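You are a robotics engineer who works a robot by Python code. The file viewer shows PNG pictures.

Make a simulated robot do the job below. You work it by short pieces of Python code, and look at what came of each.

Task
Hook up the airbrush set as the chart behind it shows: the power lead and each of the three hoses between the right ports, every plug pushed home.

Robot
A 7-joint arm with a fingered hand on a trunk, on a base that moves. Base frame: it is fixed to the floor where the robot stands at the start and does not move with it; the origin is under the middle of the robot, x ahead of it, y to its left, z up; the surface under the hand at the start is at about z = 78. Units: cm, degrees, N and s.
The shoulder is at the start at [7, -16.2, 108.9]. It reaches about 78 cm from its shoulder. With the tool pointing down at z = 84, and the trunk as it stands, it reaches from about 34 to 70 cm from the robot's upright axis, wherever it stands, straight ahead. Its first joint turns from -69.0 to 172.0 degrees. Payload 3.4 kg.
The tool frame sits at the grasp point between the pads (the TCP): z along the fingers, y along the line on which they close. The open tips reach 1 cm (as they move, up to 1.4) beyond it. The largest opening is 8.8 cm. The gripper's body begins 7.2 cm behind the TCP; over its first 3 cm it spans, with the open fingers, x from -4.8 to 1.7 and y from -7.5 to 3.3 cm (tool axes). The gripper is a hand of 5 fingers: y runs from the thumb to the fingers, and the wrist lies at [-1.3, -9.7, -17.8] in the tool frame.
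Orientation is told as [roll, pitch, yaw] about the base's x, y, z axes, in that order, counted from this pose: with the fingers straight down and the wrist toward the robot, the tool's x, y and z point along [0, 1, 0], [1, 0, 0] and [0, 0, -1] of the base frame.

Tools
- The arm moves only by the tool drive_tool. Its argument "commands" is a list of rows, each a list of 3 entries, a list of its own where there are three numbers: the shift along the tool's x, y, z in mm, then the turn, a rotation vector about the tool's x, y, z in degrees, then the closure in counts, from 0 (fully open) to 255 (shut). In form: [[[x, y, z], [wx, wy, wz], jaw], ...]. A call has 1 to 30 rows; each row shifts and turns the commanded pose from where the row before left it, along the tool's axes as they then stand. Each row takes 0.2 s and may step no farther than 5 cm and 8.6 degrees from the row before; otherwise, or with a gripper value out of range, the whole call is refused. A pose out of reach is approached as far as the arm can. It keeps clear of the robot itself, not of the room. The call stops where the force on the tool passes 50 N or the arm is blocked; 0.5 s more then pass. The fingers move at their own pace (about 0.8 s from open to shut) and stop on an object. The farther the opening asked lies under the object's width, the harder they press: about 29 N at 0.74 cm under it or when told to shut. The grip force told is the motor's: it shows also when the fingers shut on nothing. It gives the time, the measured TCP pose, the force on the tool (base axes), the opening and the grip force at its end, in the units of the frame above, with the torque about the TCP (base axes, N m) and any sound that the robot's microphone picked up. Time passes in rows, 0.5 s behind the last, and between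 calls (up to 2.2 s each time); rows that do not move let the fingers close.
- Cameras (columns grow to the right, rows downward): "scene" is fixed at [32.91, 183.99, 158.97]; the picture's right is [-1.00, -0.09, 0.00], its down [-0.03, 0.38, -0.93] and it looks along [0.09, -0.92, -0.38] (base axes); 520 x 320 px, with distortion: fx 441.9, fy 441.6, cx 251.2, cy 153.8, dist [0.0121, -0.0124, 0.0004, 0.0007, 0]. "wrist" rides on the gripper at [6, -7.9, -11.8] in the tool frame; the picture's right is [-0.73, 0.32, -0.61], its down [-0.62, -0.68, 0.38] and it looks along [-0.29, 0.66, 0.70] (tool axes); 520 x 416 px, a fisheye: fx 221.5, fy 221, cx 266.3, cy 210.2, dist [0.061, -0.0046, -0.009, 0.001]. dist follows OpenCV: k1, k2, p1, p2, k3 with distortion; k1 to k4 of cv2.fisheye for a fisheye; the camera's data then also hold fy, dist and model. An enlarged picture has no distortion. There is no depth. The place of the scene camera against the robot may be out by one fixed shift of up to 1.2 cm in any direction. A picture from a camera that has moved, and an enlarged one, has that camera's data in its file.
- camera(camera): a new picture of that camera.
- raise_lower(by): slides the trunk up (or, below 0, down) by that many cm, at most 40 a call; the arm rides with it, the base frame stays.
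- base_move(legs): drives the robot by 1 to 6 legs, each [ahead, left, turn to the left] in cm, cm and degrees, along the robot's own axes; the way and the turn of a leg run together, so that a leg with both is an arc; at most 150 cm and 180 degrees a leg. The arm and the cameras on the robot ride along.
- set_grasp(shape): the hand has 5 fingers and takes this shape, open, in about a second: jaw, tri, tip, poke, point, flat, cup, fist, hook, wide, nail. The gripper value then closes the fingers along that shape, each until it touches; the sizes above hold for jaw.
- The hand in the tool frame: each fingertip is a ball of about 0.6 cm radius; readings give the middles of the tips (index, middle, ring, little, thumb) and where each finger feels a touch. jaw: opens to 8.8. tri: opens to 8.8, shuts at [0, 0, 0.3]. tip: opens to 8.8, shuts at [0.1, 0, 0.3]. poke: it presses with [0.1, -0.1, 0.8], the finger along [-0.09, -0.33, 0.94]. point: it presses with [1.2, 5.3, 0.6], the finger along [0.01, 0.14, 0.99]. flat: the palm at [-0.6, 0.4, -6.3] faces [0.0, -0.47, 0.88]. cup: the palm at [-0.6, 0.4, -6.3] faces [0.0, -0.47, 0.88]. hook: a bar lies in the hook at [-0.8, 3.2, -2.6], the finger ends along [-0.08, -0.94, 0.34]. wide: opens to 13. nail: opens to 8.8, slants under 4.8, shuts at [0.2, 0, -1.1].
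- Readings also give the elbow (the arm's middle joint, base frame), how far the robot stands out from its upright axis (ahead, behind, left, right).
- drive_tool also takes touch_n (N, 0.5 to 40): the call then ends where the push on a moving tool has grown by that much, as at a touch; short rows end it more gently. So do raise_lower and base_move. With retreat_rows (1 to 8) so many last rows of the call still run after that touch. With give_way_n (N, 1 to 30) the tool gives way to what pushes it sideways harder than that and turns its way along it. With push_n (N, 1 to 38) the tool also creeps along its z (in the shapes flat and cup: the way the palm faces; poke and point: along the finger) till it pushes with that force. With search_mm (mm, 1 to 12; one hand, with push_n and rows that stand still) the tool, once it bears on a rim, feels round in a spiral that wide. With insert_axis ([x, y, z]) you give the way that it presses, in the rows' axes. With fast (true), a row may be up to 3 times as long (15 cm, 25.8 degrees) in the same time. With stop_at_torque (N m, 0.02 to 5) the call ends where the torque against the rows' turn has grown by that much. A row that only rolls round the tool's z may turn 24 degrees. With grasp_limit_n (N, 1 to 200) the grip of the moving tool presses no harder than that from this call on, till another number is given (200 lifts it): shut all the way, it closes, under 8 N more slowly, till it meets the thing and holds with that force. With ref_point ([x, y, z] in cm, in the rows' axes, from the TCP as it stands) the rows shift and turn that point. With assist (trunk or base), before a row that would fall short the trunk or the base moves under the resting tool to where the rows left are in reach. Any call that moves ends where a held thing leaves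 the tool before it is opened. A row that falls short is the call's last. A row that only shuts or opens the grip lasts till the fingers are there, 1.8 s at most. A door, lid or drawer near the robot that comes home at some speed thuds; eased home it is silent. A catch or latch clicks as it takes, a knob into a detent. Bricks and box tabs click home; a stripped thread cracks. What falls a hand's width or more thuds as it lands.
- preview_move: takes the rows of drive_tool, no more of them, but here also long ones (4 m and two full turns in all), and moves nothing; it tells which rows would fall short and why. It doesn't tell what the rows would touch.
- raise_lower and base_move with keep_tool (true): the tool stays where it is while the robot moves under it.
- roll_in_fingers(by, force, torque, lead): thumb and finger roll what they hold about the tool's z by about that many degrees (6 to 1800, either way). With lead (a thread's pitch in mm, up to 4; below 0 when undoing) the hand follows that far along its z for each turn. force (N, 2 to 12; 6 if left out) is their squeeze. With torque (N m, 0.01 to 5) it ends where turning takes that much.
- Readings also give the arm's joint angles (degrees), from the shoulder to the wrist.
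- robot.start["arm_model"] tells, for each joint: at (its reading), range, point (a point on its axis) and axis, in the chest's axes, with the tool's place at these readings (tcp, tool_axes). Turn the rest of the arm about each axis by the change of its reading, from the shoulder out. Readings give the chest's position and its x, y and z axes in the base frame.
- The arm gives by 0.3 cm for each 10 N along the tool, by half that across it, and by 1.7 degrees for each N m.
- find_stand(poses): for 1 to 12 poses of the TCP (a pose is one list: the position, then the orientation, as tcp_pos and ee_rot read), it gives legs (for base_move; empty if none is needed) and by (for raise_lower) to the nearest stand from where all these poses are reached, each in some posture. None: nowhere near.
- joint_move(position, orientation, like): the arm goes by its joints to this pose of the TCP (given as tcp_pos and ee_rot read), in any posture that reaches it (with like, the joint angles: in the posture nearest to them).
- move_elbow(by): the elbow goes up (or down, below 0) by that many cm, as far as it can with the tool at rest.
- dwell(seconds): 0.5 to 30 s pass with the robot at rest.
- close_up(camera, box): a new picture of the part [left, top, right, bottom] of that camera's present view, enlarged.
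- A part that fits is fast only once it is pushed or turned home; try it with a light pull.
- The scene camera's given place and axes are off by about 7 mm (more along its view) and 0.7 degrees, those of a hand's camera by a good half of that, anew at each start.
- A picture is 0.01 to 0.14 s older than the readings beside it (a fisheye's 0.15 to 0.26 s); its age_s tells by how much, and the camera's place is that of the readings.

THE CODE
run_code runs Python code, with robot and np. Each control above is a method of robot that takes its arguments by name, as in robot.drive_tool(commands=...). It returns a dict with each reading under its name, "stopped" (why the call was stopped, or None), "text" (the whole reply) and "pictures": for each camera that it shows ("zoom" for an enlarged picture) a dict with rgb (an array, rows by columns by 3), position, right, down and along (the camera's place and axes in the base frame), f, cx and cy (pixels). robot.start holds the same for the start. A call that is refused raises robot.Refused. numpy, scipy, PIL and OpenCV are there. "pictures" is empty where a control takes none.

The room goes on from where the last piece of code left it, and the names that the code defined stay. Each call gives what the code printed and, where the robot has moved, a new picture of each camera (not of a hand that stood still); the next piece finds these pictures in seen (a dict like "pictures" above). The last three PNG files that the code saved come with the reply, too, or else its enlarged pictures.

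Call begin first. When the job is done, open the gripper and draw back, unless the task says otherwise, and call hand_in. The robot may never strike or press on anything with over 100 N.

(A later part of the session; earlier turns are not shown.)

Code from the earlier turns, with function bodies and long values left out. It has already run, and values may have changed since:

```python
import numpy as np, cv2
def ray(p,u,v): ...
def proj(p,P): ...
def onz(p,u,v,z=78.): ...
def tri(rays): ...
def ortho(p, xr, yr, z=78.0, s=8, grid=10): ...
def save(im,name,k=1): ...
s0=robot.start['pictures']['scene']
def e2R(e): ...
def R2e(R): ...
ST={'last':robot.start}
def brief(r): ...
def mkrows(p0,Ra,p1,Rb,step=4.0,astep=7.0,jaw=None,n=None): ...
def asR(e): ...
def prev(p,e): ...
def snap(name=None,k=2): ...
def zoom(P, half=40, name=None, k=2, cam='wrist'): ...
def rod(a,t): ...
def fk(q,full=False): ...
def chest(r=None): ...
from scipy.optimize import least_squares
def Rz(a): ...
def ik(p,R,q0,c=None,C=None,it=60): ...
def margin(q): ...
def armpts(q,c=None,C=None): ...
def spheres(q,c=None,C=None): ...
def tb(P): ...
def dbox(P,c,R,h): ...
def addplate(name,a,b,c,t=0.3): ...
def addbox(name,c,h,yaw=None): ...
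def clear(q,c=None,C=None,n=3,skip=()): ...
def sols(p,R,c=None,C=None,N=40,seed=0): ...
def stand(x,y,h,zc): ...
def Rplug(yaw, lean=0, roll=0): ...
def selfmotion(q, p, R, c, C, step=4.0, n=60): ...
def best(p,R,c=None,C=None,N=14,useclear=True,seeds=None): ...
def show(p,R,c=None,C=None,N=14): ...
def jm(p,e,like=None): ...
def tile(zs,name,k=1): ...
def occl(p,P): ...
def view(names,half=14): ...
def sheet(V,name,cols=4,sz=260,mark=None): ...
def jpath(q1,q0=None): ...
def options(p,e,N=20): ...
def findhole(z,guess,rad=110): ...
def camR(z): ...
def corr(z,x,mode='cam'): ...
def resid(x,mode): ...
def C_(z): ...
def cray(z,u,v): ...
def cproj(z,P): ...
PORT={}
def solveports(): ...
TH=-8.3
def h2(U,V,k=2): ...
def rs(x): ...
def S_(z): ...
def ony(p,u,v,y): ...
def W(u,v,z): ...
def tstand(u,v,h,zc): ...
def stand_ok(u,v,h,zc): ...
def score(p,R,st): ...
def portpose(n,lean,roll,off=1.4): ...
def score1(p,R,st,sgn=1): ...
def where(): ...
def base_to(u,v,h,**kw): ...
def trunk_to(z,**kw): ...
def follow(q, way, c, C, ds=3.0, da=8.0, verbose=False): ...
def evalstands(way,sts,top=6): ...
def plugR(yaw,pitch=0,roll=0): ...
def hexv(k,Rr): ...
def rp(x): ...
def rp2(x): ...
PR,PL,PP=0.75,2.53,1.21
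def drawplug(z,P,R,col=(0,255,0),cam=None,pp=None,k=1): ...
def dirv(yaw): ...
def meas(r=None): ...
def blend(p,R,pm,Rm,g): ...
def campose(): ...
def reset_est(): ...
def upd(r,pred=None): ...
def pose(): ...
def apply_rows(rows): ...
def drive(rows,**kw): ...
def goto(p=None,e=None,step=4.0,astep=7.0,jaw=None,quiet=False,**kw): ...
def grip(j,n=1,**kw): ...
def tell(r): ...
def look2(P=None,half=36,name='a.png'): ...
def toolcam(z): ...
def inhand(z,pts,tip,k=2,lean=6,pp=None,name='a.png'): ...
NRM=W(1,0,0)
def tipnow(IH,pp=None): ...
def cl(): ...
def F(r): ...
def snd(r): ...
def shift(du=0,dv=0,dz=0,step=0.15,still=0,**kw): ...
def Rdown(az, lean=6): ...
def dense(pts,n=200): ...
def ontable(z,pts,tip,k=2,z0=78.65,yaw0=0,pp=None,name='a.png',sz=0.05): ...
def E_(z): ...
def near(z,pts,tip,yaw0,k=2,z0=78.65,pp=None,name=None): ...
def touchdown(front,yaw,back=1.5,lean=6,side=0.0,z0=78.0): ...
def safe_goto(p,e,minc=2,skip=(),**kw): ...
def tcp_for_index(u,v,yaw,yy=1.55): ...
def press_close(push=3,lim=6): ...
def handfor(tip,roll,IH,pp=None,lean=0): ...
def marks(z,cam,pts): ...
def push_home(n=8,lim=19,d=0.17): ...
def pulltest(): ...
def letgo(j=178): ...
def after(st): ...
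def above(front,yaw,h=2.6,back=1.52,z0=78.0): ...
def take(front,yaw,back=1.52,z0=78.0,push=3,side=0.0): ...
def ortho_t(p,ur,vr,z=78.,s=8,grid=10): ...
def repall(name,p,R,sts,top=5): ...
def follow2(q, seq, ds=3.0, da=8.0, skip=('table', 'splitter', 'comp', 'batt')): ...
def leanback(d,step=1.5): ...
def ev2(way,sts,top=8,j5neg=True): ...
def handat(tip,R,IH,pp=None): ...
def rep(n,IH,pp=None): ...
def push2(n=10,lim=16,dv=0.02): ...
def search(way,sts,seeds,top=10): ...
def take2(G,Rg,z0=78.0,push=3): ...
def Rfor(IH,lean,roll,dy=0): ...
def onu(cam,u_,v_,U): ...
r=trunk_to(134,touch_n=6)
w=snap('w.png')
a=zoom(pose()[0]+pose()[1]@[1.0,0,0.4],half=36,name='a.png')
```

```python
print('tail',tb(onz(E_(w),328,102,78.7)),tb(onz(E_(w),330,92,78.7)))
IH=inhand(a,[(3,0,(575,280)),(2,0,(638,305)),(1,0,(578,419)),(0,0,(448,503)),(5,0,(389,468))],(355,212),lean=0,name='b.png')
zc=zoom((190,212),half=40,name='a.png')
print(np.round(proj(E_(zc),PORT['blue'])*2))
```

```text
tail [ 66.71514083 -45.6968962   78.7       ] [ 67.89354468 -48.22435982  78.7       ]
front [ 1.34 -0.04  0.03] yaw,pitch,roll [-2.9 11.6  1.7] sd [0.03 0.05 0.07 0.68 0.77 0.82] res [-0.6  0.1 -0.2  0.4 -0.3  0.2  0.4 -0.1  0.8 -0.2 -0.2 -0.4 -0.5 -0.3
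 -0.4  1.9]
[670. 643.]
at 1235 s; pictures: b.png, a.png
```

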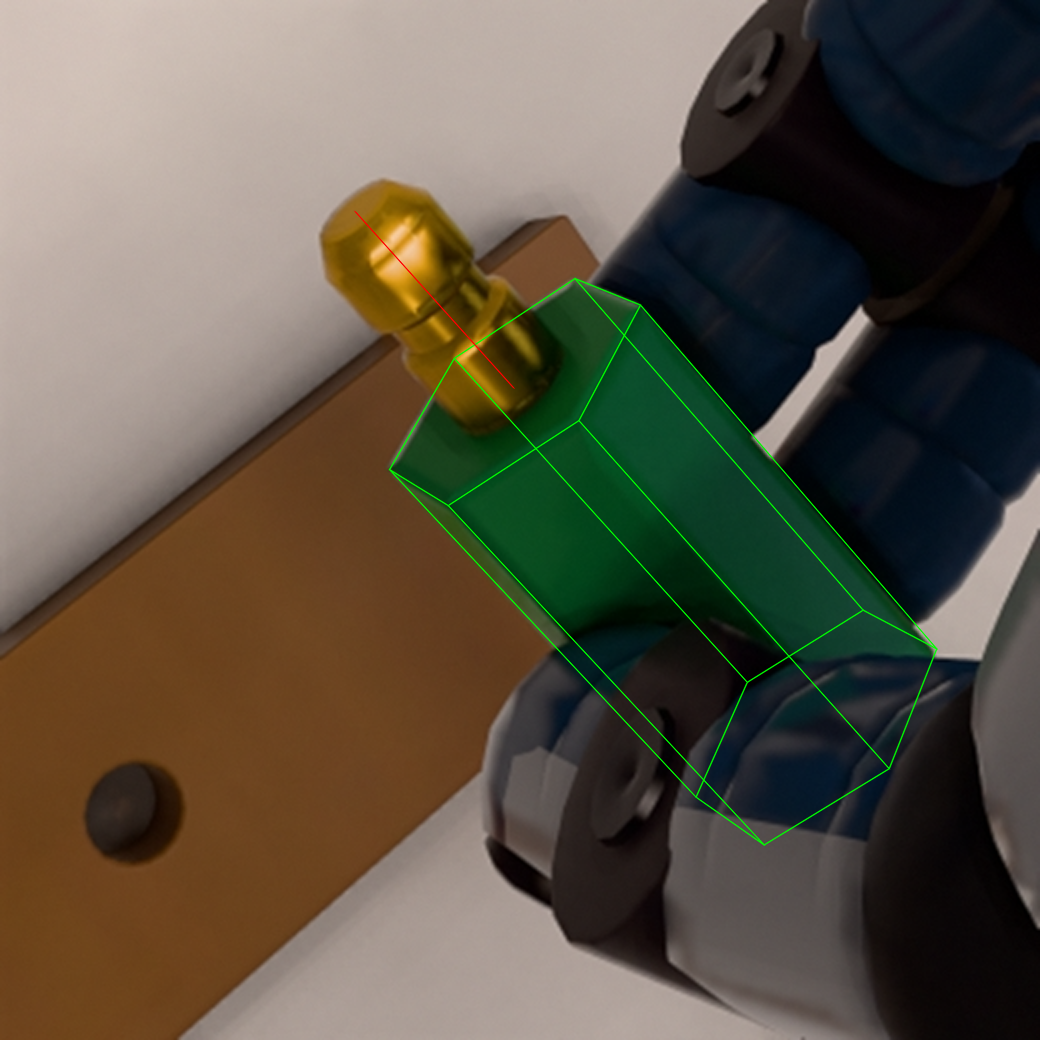

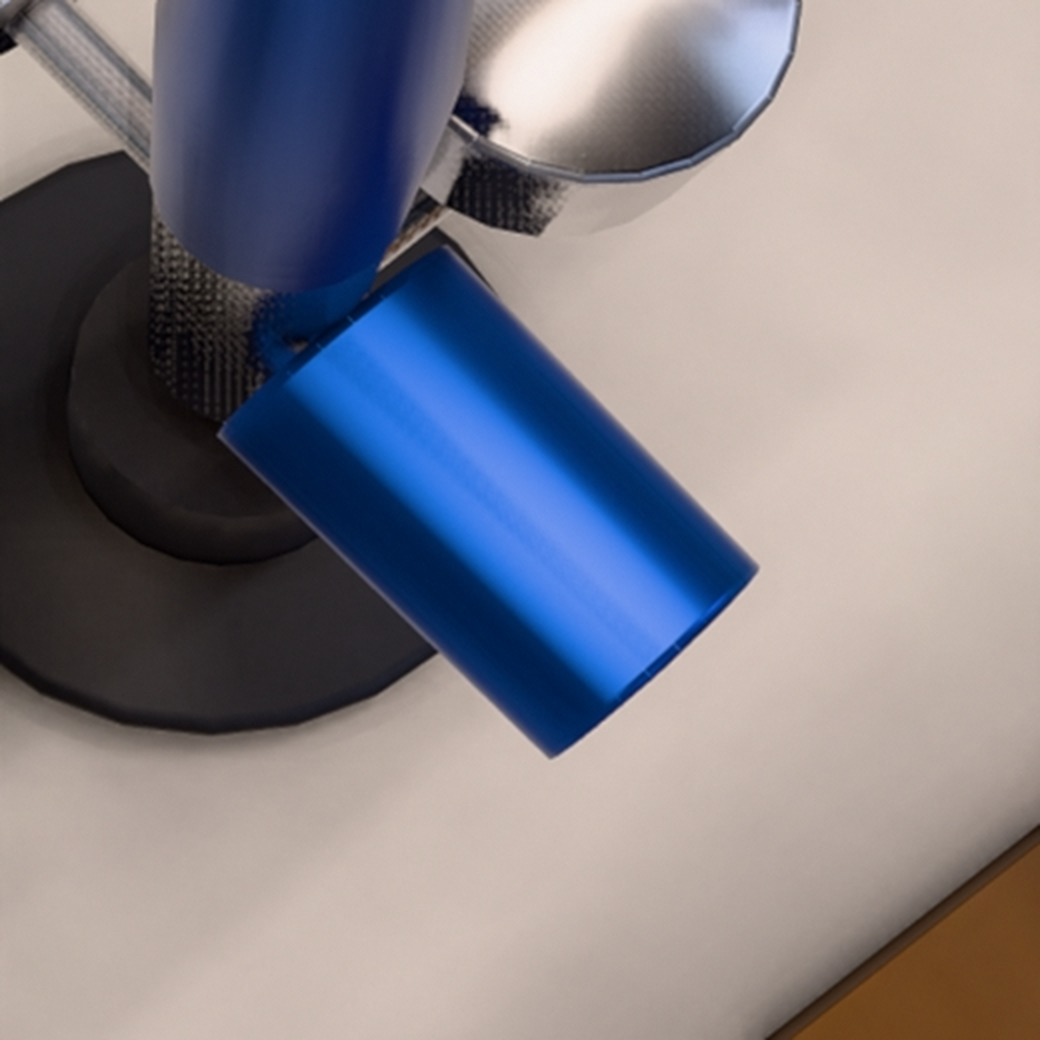

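```python
Rh=Rfor(IH,-6,18)
Ph=handat(PORT['blue']-1.5*NRM,Rh,IH); print(tb(Ph))
q0=np.array(ST['last']['joint angles'],float); st=where(); c_,C_2=tstand(*st[:3],131)
for d in (0,1.5,2.1):
    q,ok=ik(Ph+d*NRM,Rh,q0,c_,C_2); print(d,ok,np.round(q),clear(q,c_,C_2,n=4,skip=('table',)))
r=safe_goto(np.array([Ph[0],Ph[1],88.6]),Rh,step=0.5,astep=2,minc=1.5); 
r=trunk_to(ST['last']['chest position'][2]-(pose()[0][2]-Ph[2]),touch_n=4)
r=goto(Ph,Rh,step=0.25,touch_n=4); r=grip(255,2); cl()
zd=zoom(tuple(cproj(robot.camera(camera='wrist')['pictures']['wrist'],PORT['blue']-0.8*NRM)),half=50,name='a.png')
z1=zoom(tuple(proj(S_(s0),PORT['blue'])),half=43,cam='scene',name='b.png')
```

```text
plug axis [ 0.997 -0.     0.077]
[ 62.89047581 -14.74514523  85.58842048]
0 True [  51.   63.  -88.   85. -113.   74.  -35.] [(3.0, 'cam', 'red'), (3.6, 'flange', 'blue'), (3.6, 'palm', 'blue'), (3.7, 'cam', 'blue')]
1.5 True [  52.   62.  -88.   81. -112.   74.  -38.] [(2.1, 'palm', 'blue'), (2.2, 'flange', 'blue'), (3.1, 'cam', 'red'), (3.2, 'thumb', 'blue')]
2.1 True [  52.   61.  -88.   79. -112.   74.  -39.] [(1.5, 'palm', 'blue'), (1.7, 'flange', 'blue'), (2.6, 'thumb', 'blue'), (3.2, 'cam', 'red')]
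t 1235.8 stop None pos [60.13, -23.6, 88.68] rot [-6.2, 17.8, -93.9] F [0.0, 0.1, 0.2] T [0.04, 0.02, 0.04] w 1.32 ff 14.2
   q [50.9, 62.9, -88.0, 85.2, -113.9, 75.2, -34.4] elb [45.82, -34.72, 123.87] base [9.81, -4.48, 24.7] chest [10.11, -4.62, 134.25]
t 1238.5 stop None pos [60.09, -23.53, 85.75] rot [-6.1, 17.8, -93.9] F [0.0, 0.5, -0.8] T [-0.01, 0.02, 0.0] w 1.22 ff 13.8
   q [53.0, 63.3, -90.5, 86.0, -113.2, 74.7, -33.7] elb [45.7, -35.04, 121.01] base [9.81, -4.48, 24.7] chest [10.09, -4.54, 130.93]
t 1239.0 stop None pos [60.14, -23.56, 85.56] rot [-6.2, 17.8, -93.9] F [-1.0, -0.3, 0.4] T [-0.01, -0.02, 0.02] w 1.22 ff 13.9
   q [52.9, 63.0, -90.6, 85.4, -113.2, 74.6, -33.9] elb [45.72, -34.73, 120.98] base [9.81, -4.48, 24.7] chest [10.1, -4.55, 130.93]
[(2.8, 'cam', 'red'), (3.5, 'flange', 'blue'), (3.5, 'palm', 'blue'), (3.9, 'cam', 'blue')]
at 1240 s; pictures: scene, wrist, a.png, b.png
```

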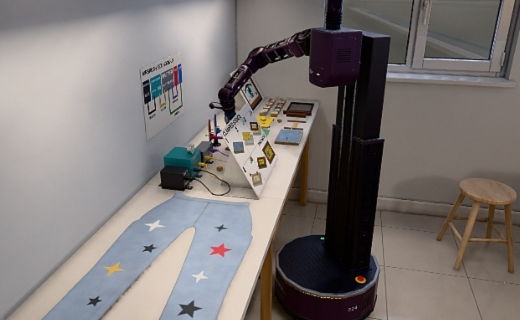

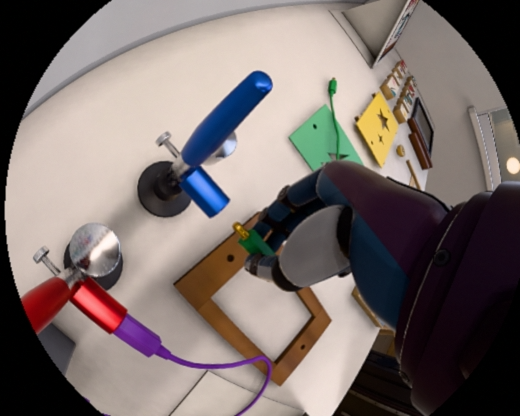

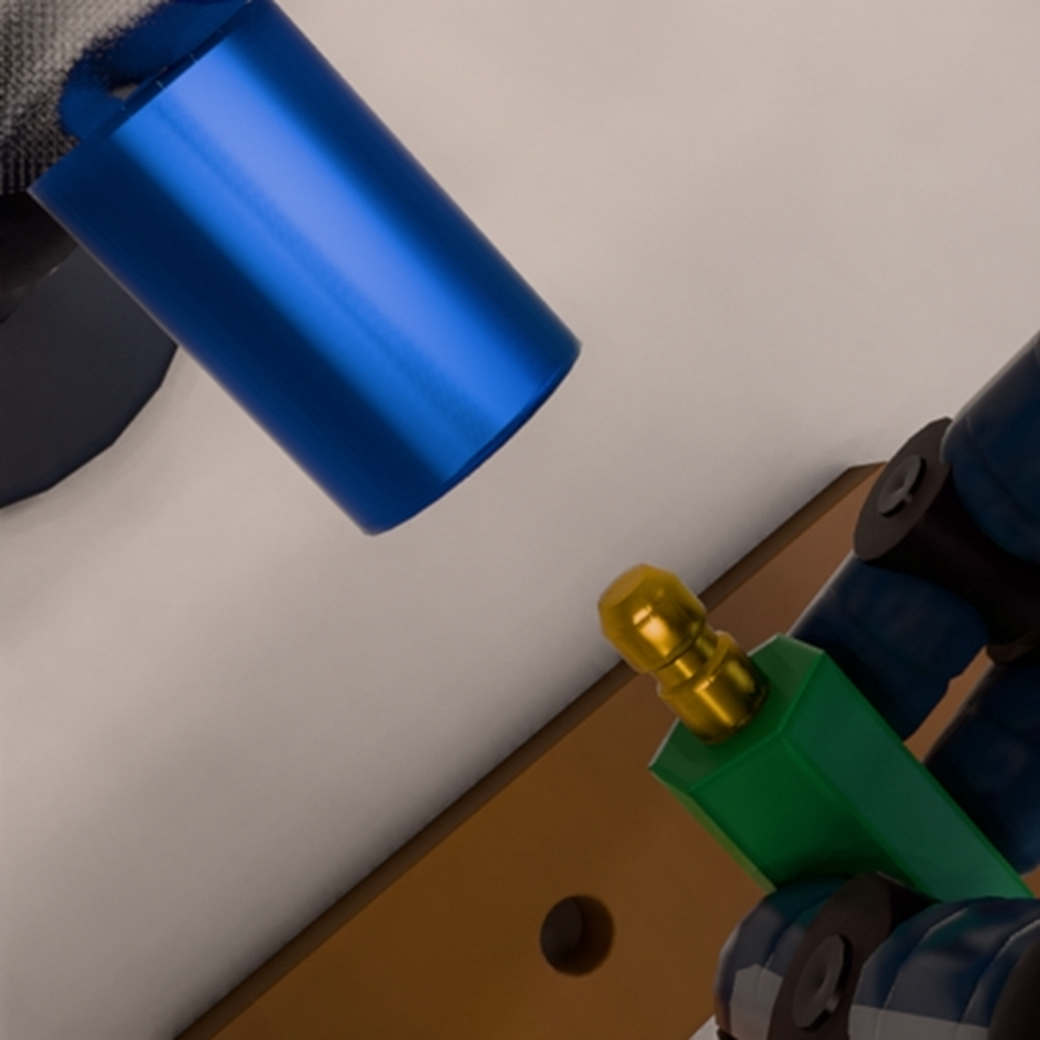

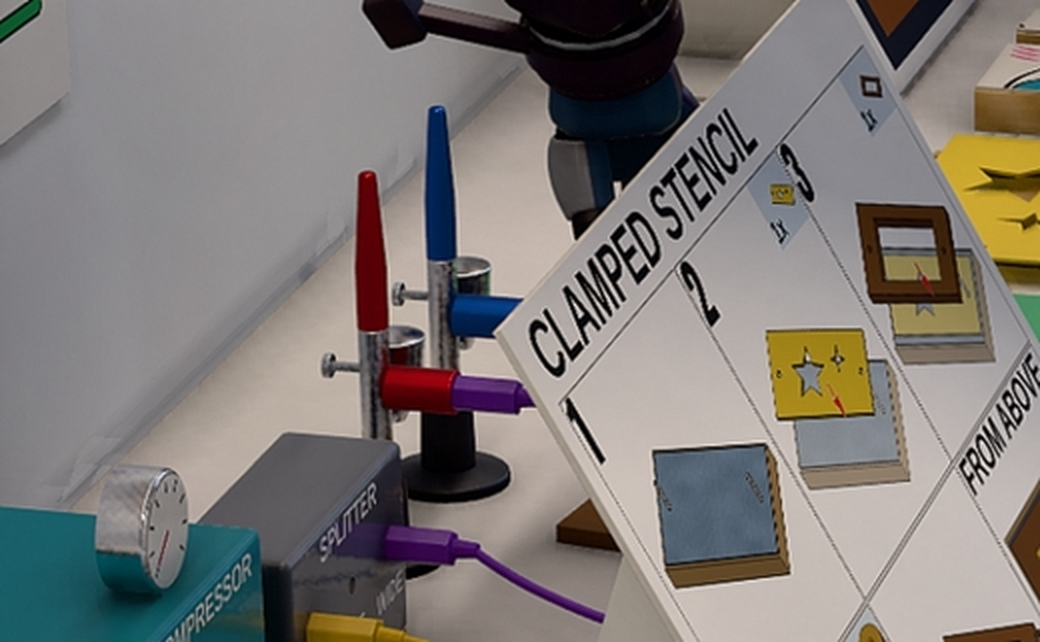

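```python
zr=zoom((118,322),half=50,name='a.png')
T=tri([ray(E_(zc),*h2(655.5,662.5,2)),ray(E_(zd),*h2(476,441,2))]); print(tb(T[0]),T[1])
def angw(z,A,B):
    da=ray(E_(z),*h2(*A,2))[1]; db=ray(E_(z),*h2(*B,2))[1]; return np.arccos(da@db/np.linalg.norm(da)/np.linalg.norm(db))
for z,A,B in [(zc,(758,567),(553,758)),(zd,(581,347),(371,535))]:
    w_=angw(z,A,B); o,d=ray(E_(z),*h2((A[0]+B[0])/2,(A[1]+B[1])/2,2)); d=d/np.linalg.norm(d)
    print([ (R_,np.round(tb(o+d*R_/np.sin(w_/2)),2).tolist()) for R_ in (0.85,0.875,0.9)])
print('tip',tb(tipnow(IH)),proj(E_(zd),tipnow(IH))*2)
```

```text
[ 66.9084449  -14.29142671  86.05879241] [0.02328024874775592, 0.02328024874776252]
[(0.85, [66.93, -14.3, 86.07]), (0.875, [66.89, -14.39, 85.58]), (0.9, [66.86, -14.47, 85.09])]
[(0.85, [66.87, -14.32, 85.94]), (0.875, [66.79, -14.45, 85.57]), (0.9, [66.71, -14.58, 85.2])]
tip [ 65.40489058 -14.5519672   85.48771156] [626.17508331 582.53470013]
at 1240 s; pictures: a.png
```

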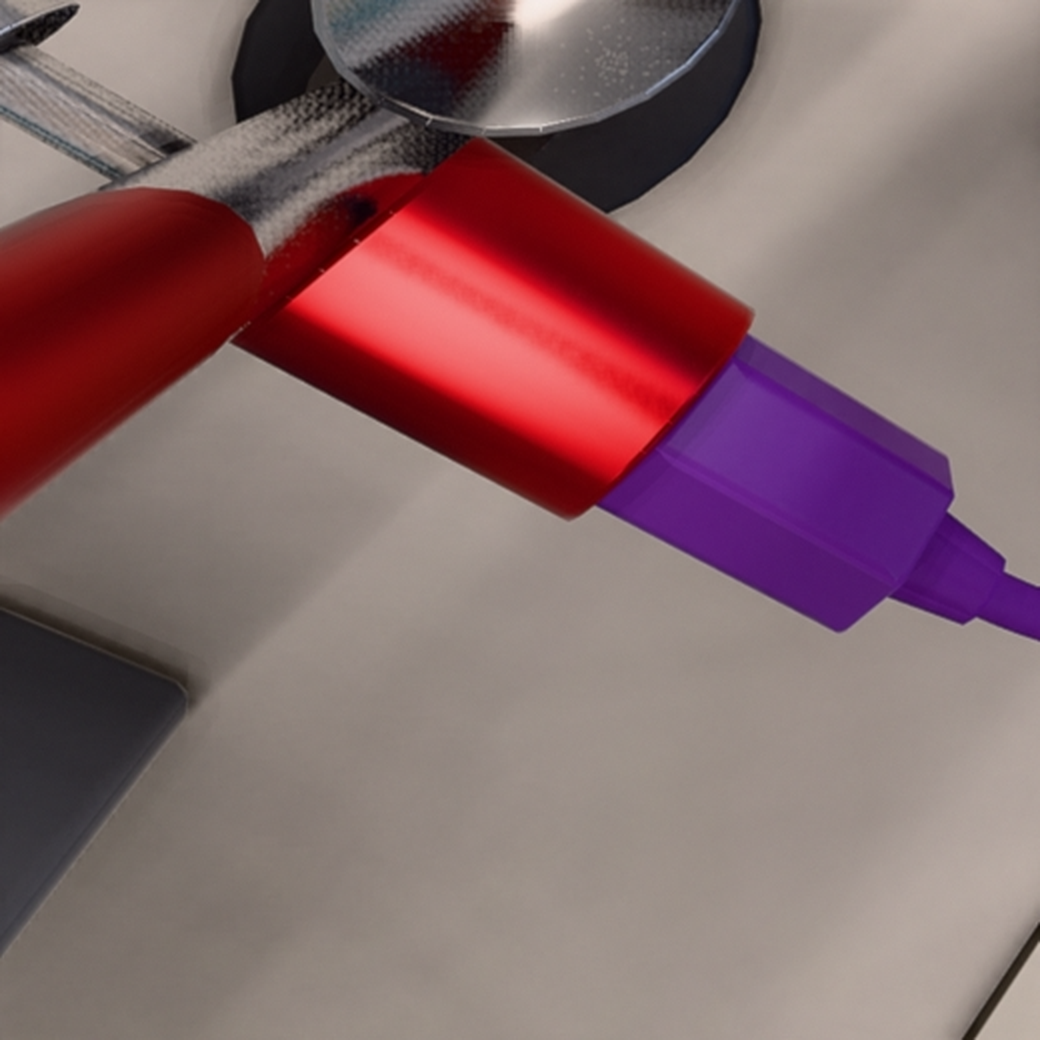

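```python
cam=E_(zr)
pts=[(3,1,(948,456)),(2,1,(954,500)),(1,1,(888,590)),(0,1,(842,633))]
lines=[(3,(750,333)),(2,(737,362)),(1,(657,449)),(0,(597,505))]
def res_(x):
    P,R=x[:3],plugR(*x[3:6]); out=[proj(cam,P+R@(hexv(kk,PR-0.015)-[(PL-0.02)*rear,0,0]))-h2(*uv,2) for kk,rear,uv in pts]
    out+=[proj(cam,P+R@(hexv(kk,PR-0.015)-[x[6+i],0,0]))-h2(*uv,2) for i,(kk,uv) in enumerate(lines)]
    return np.r_[np.concatenate(out)/1.5,(x[3]-TH)/2,x[4]/2,(x[6:]-0.05)/0.04]
s_=least_squares(res_,np.r_[PORT['red'],TH,0,-20,0.05,0.05,0.05,0.05]); print(np.round(tb(s_.x[:3]),2),np.round(s_.x[3:],2),np.round(s_.fun,1))
w_=angw(zr,(755,313),(568,520)); o,d=ray(cam,*h2(661.5,416.5,2)); d=d/np.linalg.norm(d)
print([ (R_,np.round(tb(o+d*R_/np.sin(w_/2)),2).tolist()) for R_ in (0.85,0.875,0.9)])
```

```text
[66.86 -5.47 85.61] [-8.7  -0.54 26.92  0.08  0.06  0.03  0.05] [ 0.7  1.  -0.9 -0.4  2.3 -0.4 -1.6  0.1 -0.3 -0.7 -0.6  0.7 -0.1  0.8
  0.5 -1.  -0.2 -0.3  0.9  0.3 -0.5  0.1]
[(0.85, [66.96, -5.55, 86.08]), (0.875, [66.89, -5.42, 85.71]), (0.9, [66.81, -5.29, 85.35])]
at 1240 s; pictures: none, as the robot has not moved
```

```python
r=shift(1.05,0.09,0.0,step=0.2,still=2,touch_n=4)
zd=zoom(tuple(cproj(robot.camera(camera='wrist')['pictures']['wrist'],PORT['blue']-0.6*NRM)),half=44,name='a.png'); print(tb(tipnow(IH))); cl()
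```

```text
stop: None | tcp [ 63.9  -14.69  85.53] F [ 0.1 -0.4  0.5] w 1.22 ff 13.5 []
[ 66.4256141  -14.49174775  85.46859985]
[(2.6, 'flange', 'blue'), (2.6, 'palm', 'blue'), (2.8, 'cam', 'red'), (3.7, 'thumb', 'blue')]
at 1241 s; pictures: scene, wrist, a.png
```

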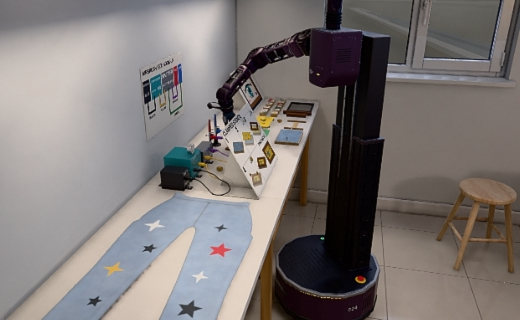

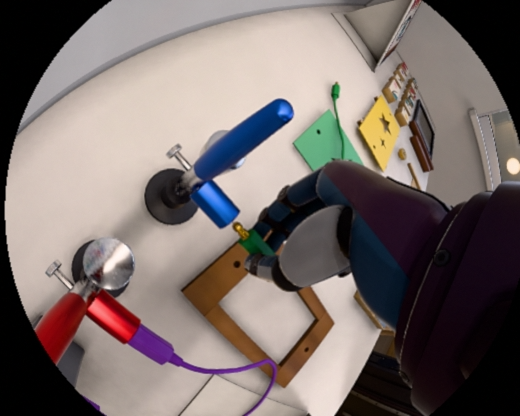

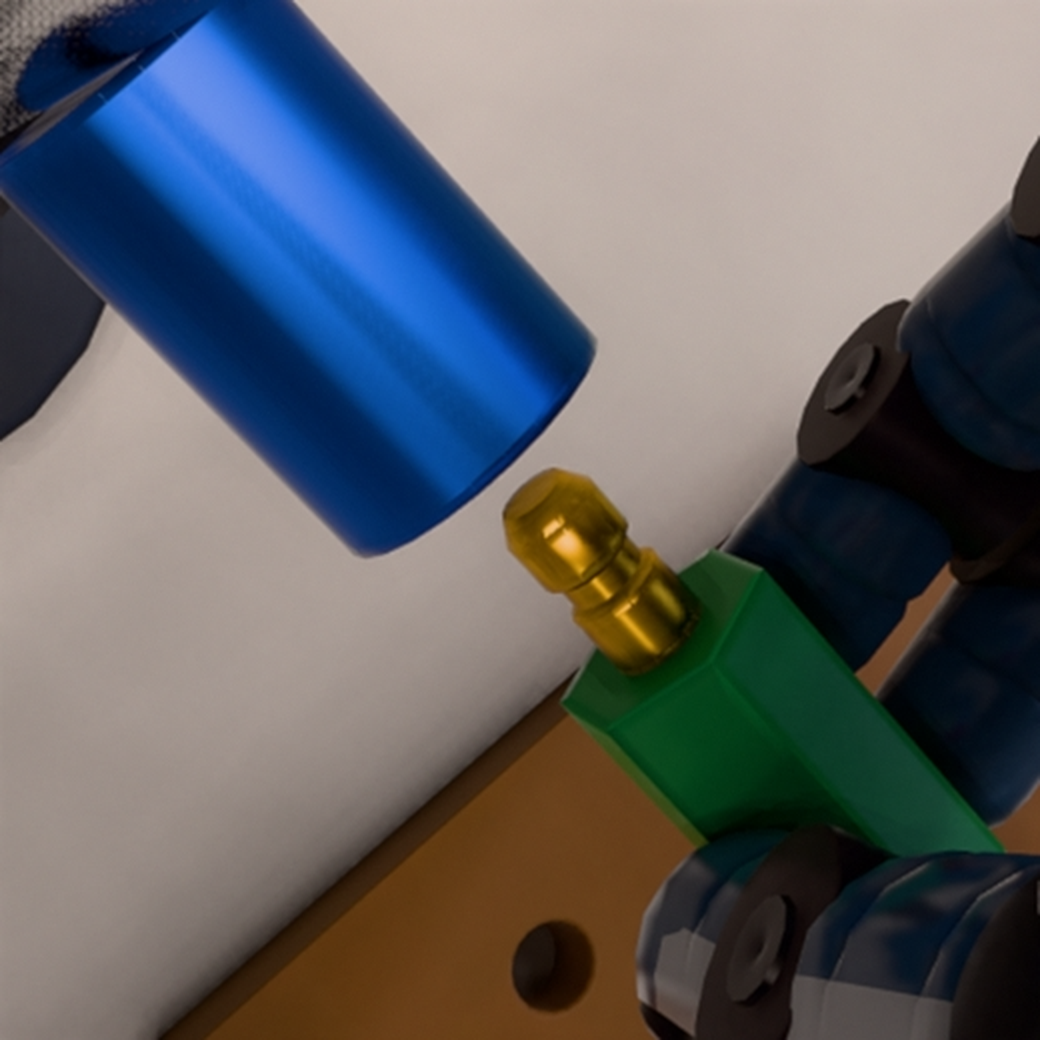

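```python
r=shift(0.2,0.04,0,step=0.2,still=2)
for i in range(4):
    r=shift(0.2,0,0,step=0.2,still=3)
    if F(r)[0]<-3.5: break
zd=zoom(tuple(cproj(robot.camera(camera='wrist')['pictures']['wrist'],PORT['blue']-0.6*NRM)),half=44,name='a.png'); print(tb(tipnow(IH))); tell(r); cl()
```

```text
stop: None | tcp [ 64.1  -14.67  85.5 ] F [-0.4  0.1  0.3] w 1.23 ff 13.8 []
stop: None | tcp [ 64.29 -14.7   85.5 ] F [-0.4 -0.5 -0.2] w 1.23 ff 14.0 []
stop: None | tcp [ 64.48 -14.71  85.49] F [-0.7 -0.7  0.8] w 1.13 ff 14.1 []
stop: None | tcp [ 64.66 -14.71  85.48] F [-3.  -1.6 -0.4] w 1.14 ff 13.7 []
stop: None | tcp [ 64.8  -14.74  85.47] F [-4.9 -0.4  1.2] w 1.18 ff 13.6 []
[ 67.32682939 -14.54555975  85.40939577]
w 1.18 ff 13.6 F [-4.9, 0.3, 1.2] tips [[0.61, 1.16, 0.23], [-0.84, 1.11, 0.12], [-0.01, -1.0, 0.19]] touch [[0.64, 0.67, 0.17], [-0.69, 0.75, 0.23], None, None, [-0.11, -0.61, 0.22]] []
[(1.7, 'palm', 'blue'), (1.9, 'flange', 'blue'), (2.9, 'cam', 'red'), (2.9, 'thumb', 'blue')]
at 1246 s; pictures: scene, wrist, a.png
```

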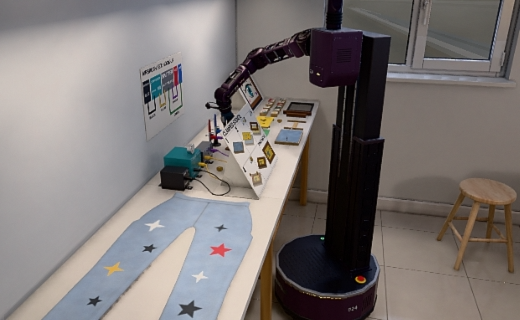

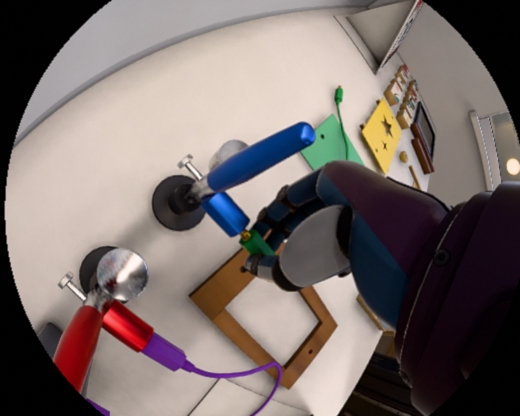

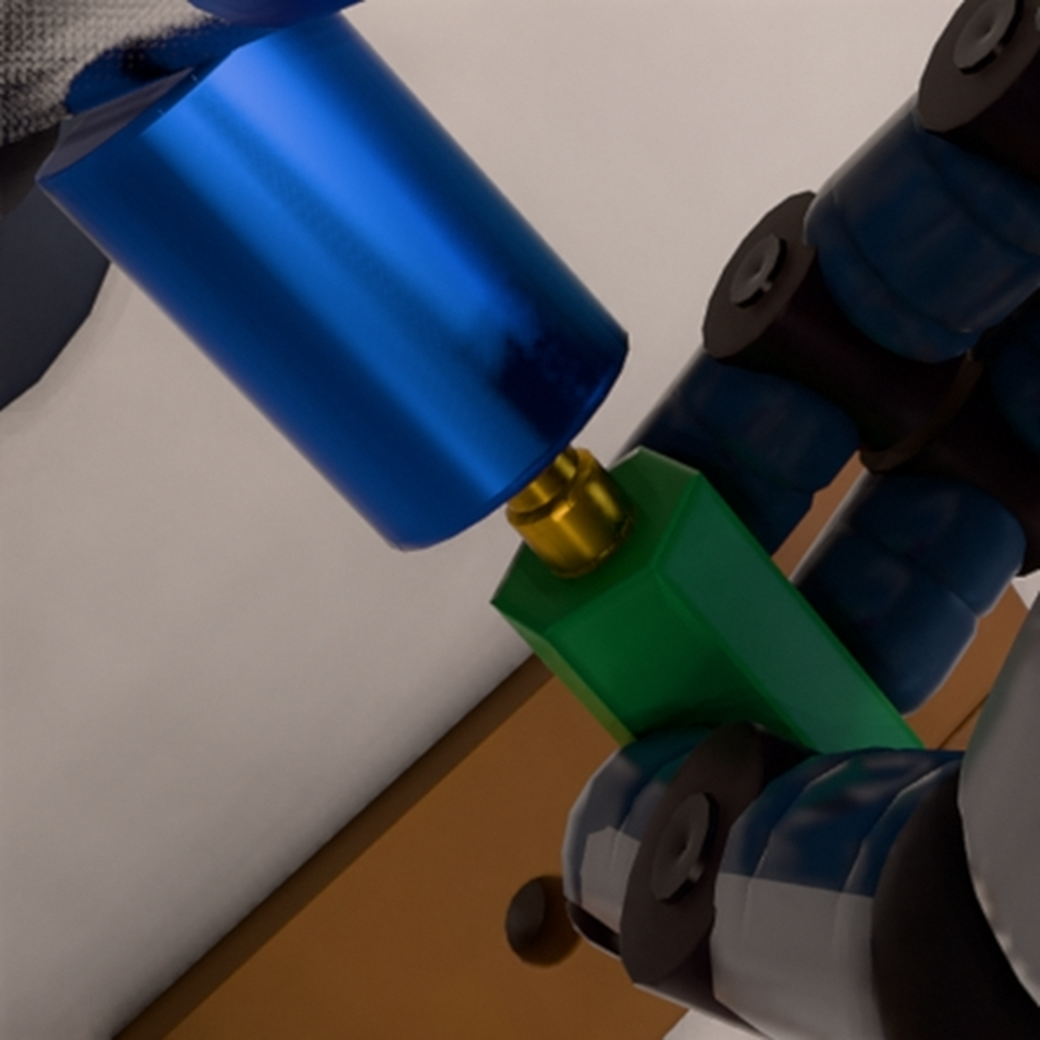

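```python
import inspect
p,R=pose(); print(tb(p)); print(where())
a=zoom(pose()[0]+pose()[1]@[1.8,0,0.4],half=60,name='a.png')
```

```text
[ 64.80331092 -14.74291695  85.46907842]
(np.float64(10.353963771250951), np.float64(-3.0169412032094365), 33.0, 131.06)
at 1246 s; pictures: a.png
```

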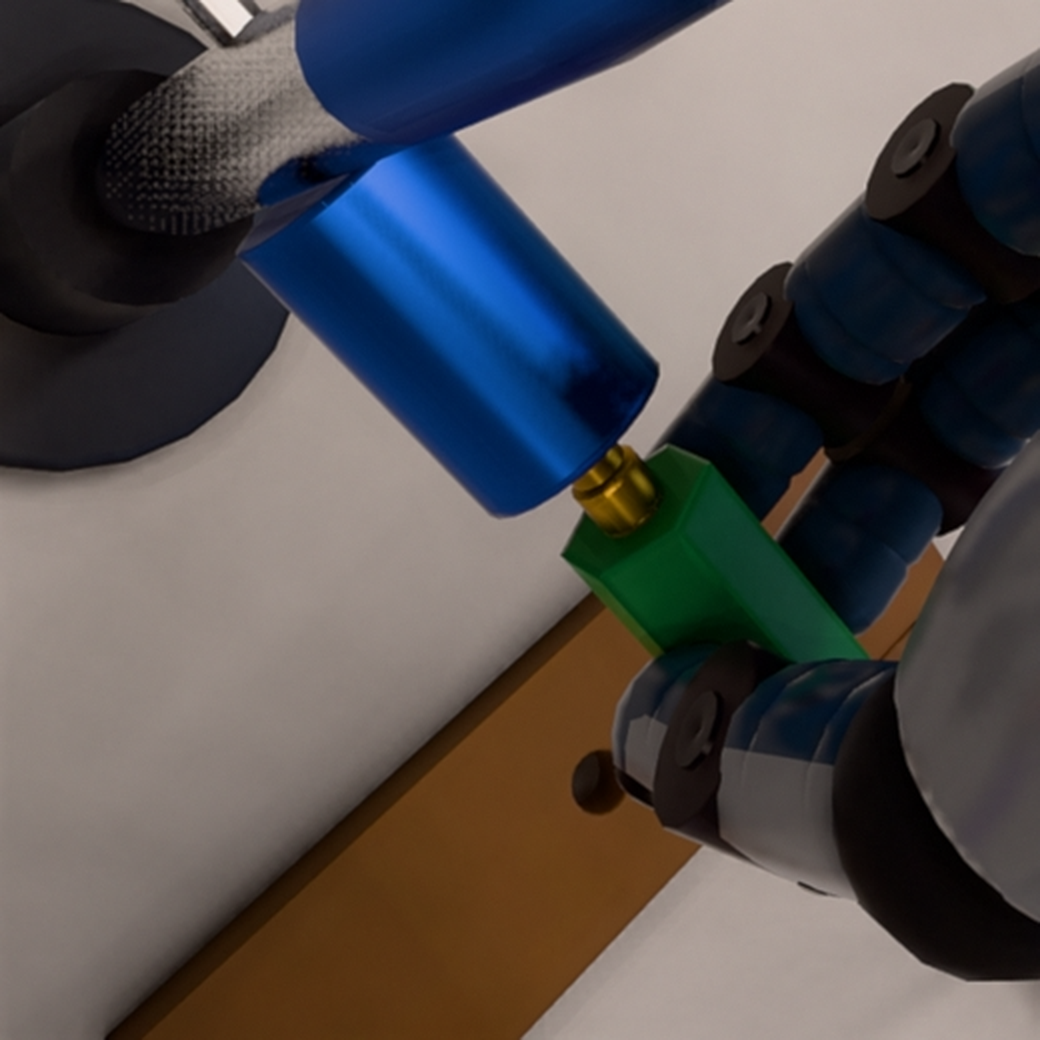

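```python
r=shift(0,0,0.15,step=0.1,still=2)
r=leanback(3); r=leanback(3)
a=zoom(pose()[0]+pose()[1]@[1.5,0,0.4],half=40,name='a.png'); tell(r)
```

```text
stop: None | tcp [ 64.77 -14.74  85.64] F [-4.1 -0.1 -1.1] w 1.24 ff 14.5 []
t 1248.0 stop None pos [61.96, -23.62, 85.72] rot [-3.1, 17.8, -92.9] F [-3.2, -0.8, -1.0] T [0.0, 0.01, -0.01] w 1.25 ff 14.0
   q [55.3, 62.2, -92.9, 83.0, -113.9, 72.3, -33.8] elb [46.01, -34.17, 121.16] base [9.81, -4.48, 24.7] chest [9.98, -4.6, 130.94]
F [-4.  -1.1 -0.7]
t 1249.2 stop None pos [61.96, -23.64, 85.71] rot [0.1, 17.7, -92.0] F [-2.3, -0.8, -1.6] T [0.01, 0.05, -0.01] w 1.28 ff 14.3
   q [54.7, 63.2, -93.2, 85.9, -117.4, 71.0, -30.0] elb [45.9, -34.77, 121.23] base [9.81, -4.48, 24.7] chest [9.99, -4.63, 130.95]
F [-2.8 -0.8 -1.8]
w 1.29 ff 13.8 F [-2.9, -0.4, -1.8] tips [[0.71, 1.11, 0.26], [-0.84, 1.11, 0.12], [0.0, -0.92, 0.14]] touch [[0.69, 0.7, 0.22], [-0.7, 0.61, 0.21], None, None, [0.03, -0.6, 0.15]] []
at 1250 s; pictures: scene, wrist, a.png
```

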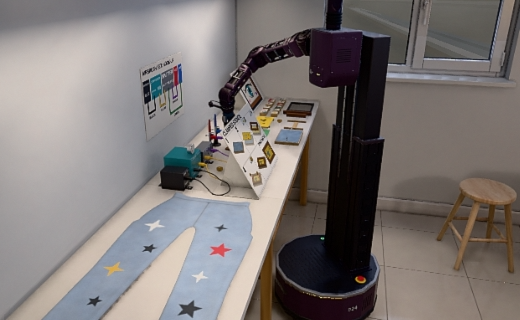

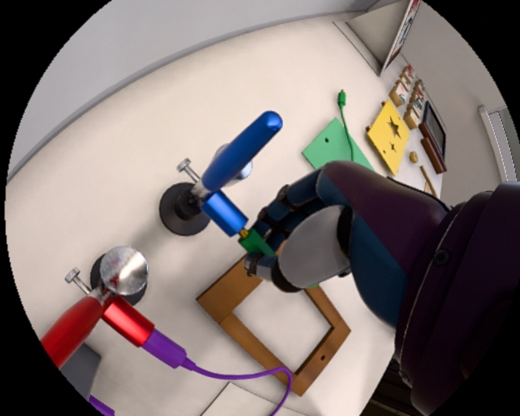

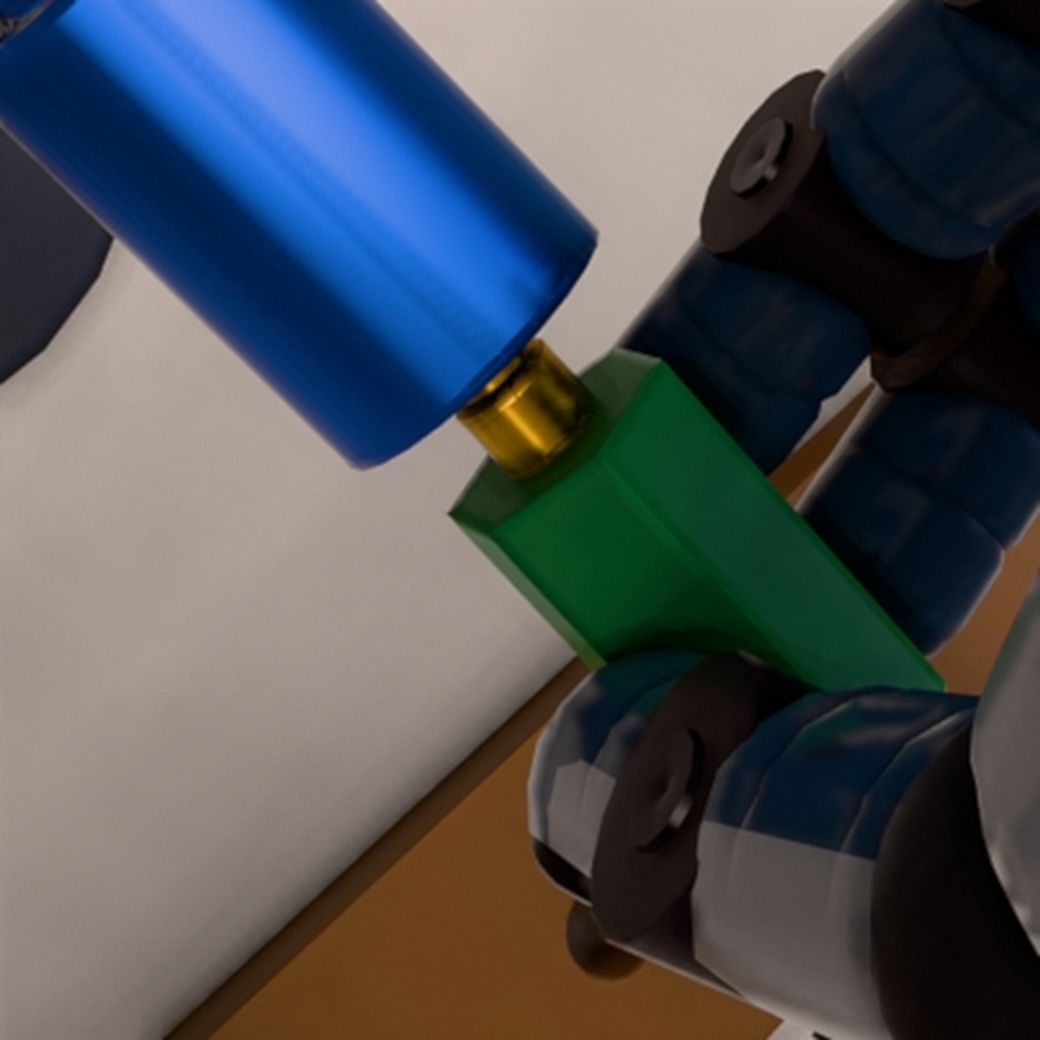

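```python
p,R=pose(); c0=p+R@[1.5,0,0.3]; Q=Rz(-2)
r=goto(c0+Q@(p-c0),Q@R,step=0.3,astep=1)
r=grip(255,1,grasp_limit_n=22); tell(r)
r=push2(n=8,lim=16,dv=0.015)
a=zoom(pose()[0]+pose()[1]@[1.3,0,0.4],half=40,name='a.png')
```

```text
t 1250.4 stop None pos [61.98, -23.64, 85.71] rot [0.4, 17.4, -93.9] F [-2.6, -0.5, -0.9] T [-0.02, 0.01, 0.0] w 1.29 ff 14.1
   q [54.6, 63.0, -93.0, 85.7, -117.3, 71.7, -27.9] elb [46.11, -34.27, 121.25] base [9.81, -4.48, 24.7] chest [10.03, -4.59, 130.95]
w 1.11 ff 22.1 F [-1.4, 0.8, -1.1] tips [[0.64, 1.01, 0.14], [-1.03, 0.84, 0.25], [-0.02, -0.94, 0.25]] touch [[0.69, 0.76, 0.19], [-0.95, 0.55, 0.25], None, None, [-0.07, -0.64, 0.14]] []
stop: None | tcp [ 64.97 -14.6   85.61] F [-3.4 -1.1 -1.4] w 1.13 ff 22.1 []
    [[0.64, 1.01, 0.14], [-1.12, 0.9, 0.19], [-0.21, -1.02, 0.22]]
stop: None | tcp [ 65.08 -14.64  85.58] F [-7.5 -2.1 -0.9] w 1.07 ff 21.8 []
    [[0.64, 1.01, 0.14], [-0.61, 0.83, 0.18], [-0.1, -0.91, 0.2]]
stop: None | tcp [ 65.22 -14.68  85.58] F [-8.8 -2.  -0.8] w 1.01 ff 21.6 []
    [[0.64, 1.01, 0.14], [-0.62, 0.98, 0.17], [-0.17, -1.0, 0.24]]
stop: None | tcp [ 65.3  -14.68  85.58] F [-10.8  -2.1   1.7] w 0.9 ff 21.8 []
    [[0.72, 1.0, 0.18], [-0.6, 1.01, 0.26], [-0.08, -0.99, 0.29]]
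stop: None | tcp [ 65.37 -14.68  85.58] F [-13.5  -2.7  -0.4] w 0.87 ff 22.1 []
    [[0.72, 1.0, 0.18], [-0.58, 0.96, 0.25], [-0.08, -0.99, 0.29]]
stop: None | tcp [ 65.47 -14.67  85.57] F [-12.9  -1.1   0.3] w 1.02 ff 21.6 []
    [[0.72, 1.0, 0.18], [-0.98, 0.92, 0.22], [-0.08, -0.99, 0.29]]
stop: None | tcp [ 65.6  -14.68  85.59] F [-13.   -1.7   1.4] w 1.05 ff 21.5 []
    [[0.72, 1.0, 0.18], [-0.98, 0.92, 0.22], [-0.08, -0.99, 0.29]]
stop: None | tcp [ 65.75 -14.69  85.6 ] F [-11.6  -1.7   1.4] w 1.05 ff 22.0 ['heard: snap']
    [[0.72, 1.0, 0.18], [-0.98, 0.92, 0.22], [-0.08, -0.99, 0.29]]
w 1.05 ff 22.0 F [-11.7, 0.0, 1.4] tips [[0.72, 1.0, 0.18], [-0.98, 0.92, 0.22], [-0.08, -0.99, 0.29]] touch [[0.7, 0.71, 0.17], [-0.82, 0.63, 0.17], None, None, [-0.09, -0.64, 0.17]] ['heard: snap']
at 1260 s; pictures: scene, wrist, a.png
```

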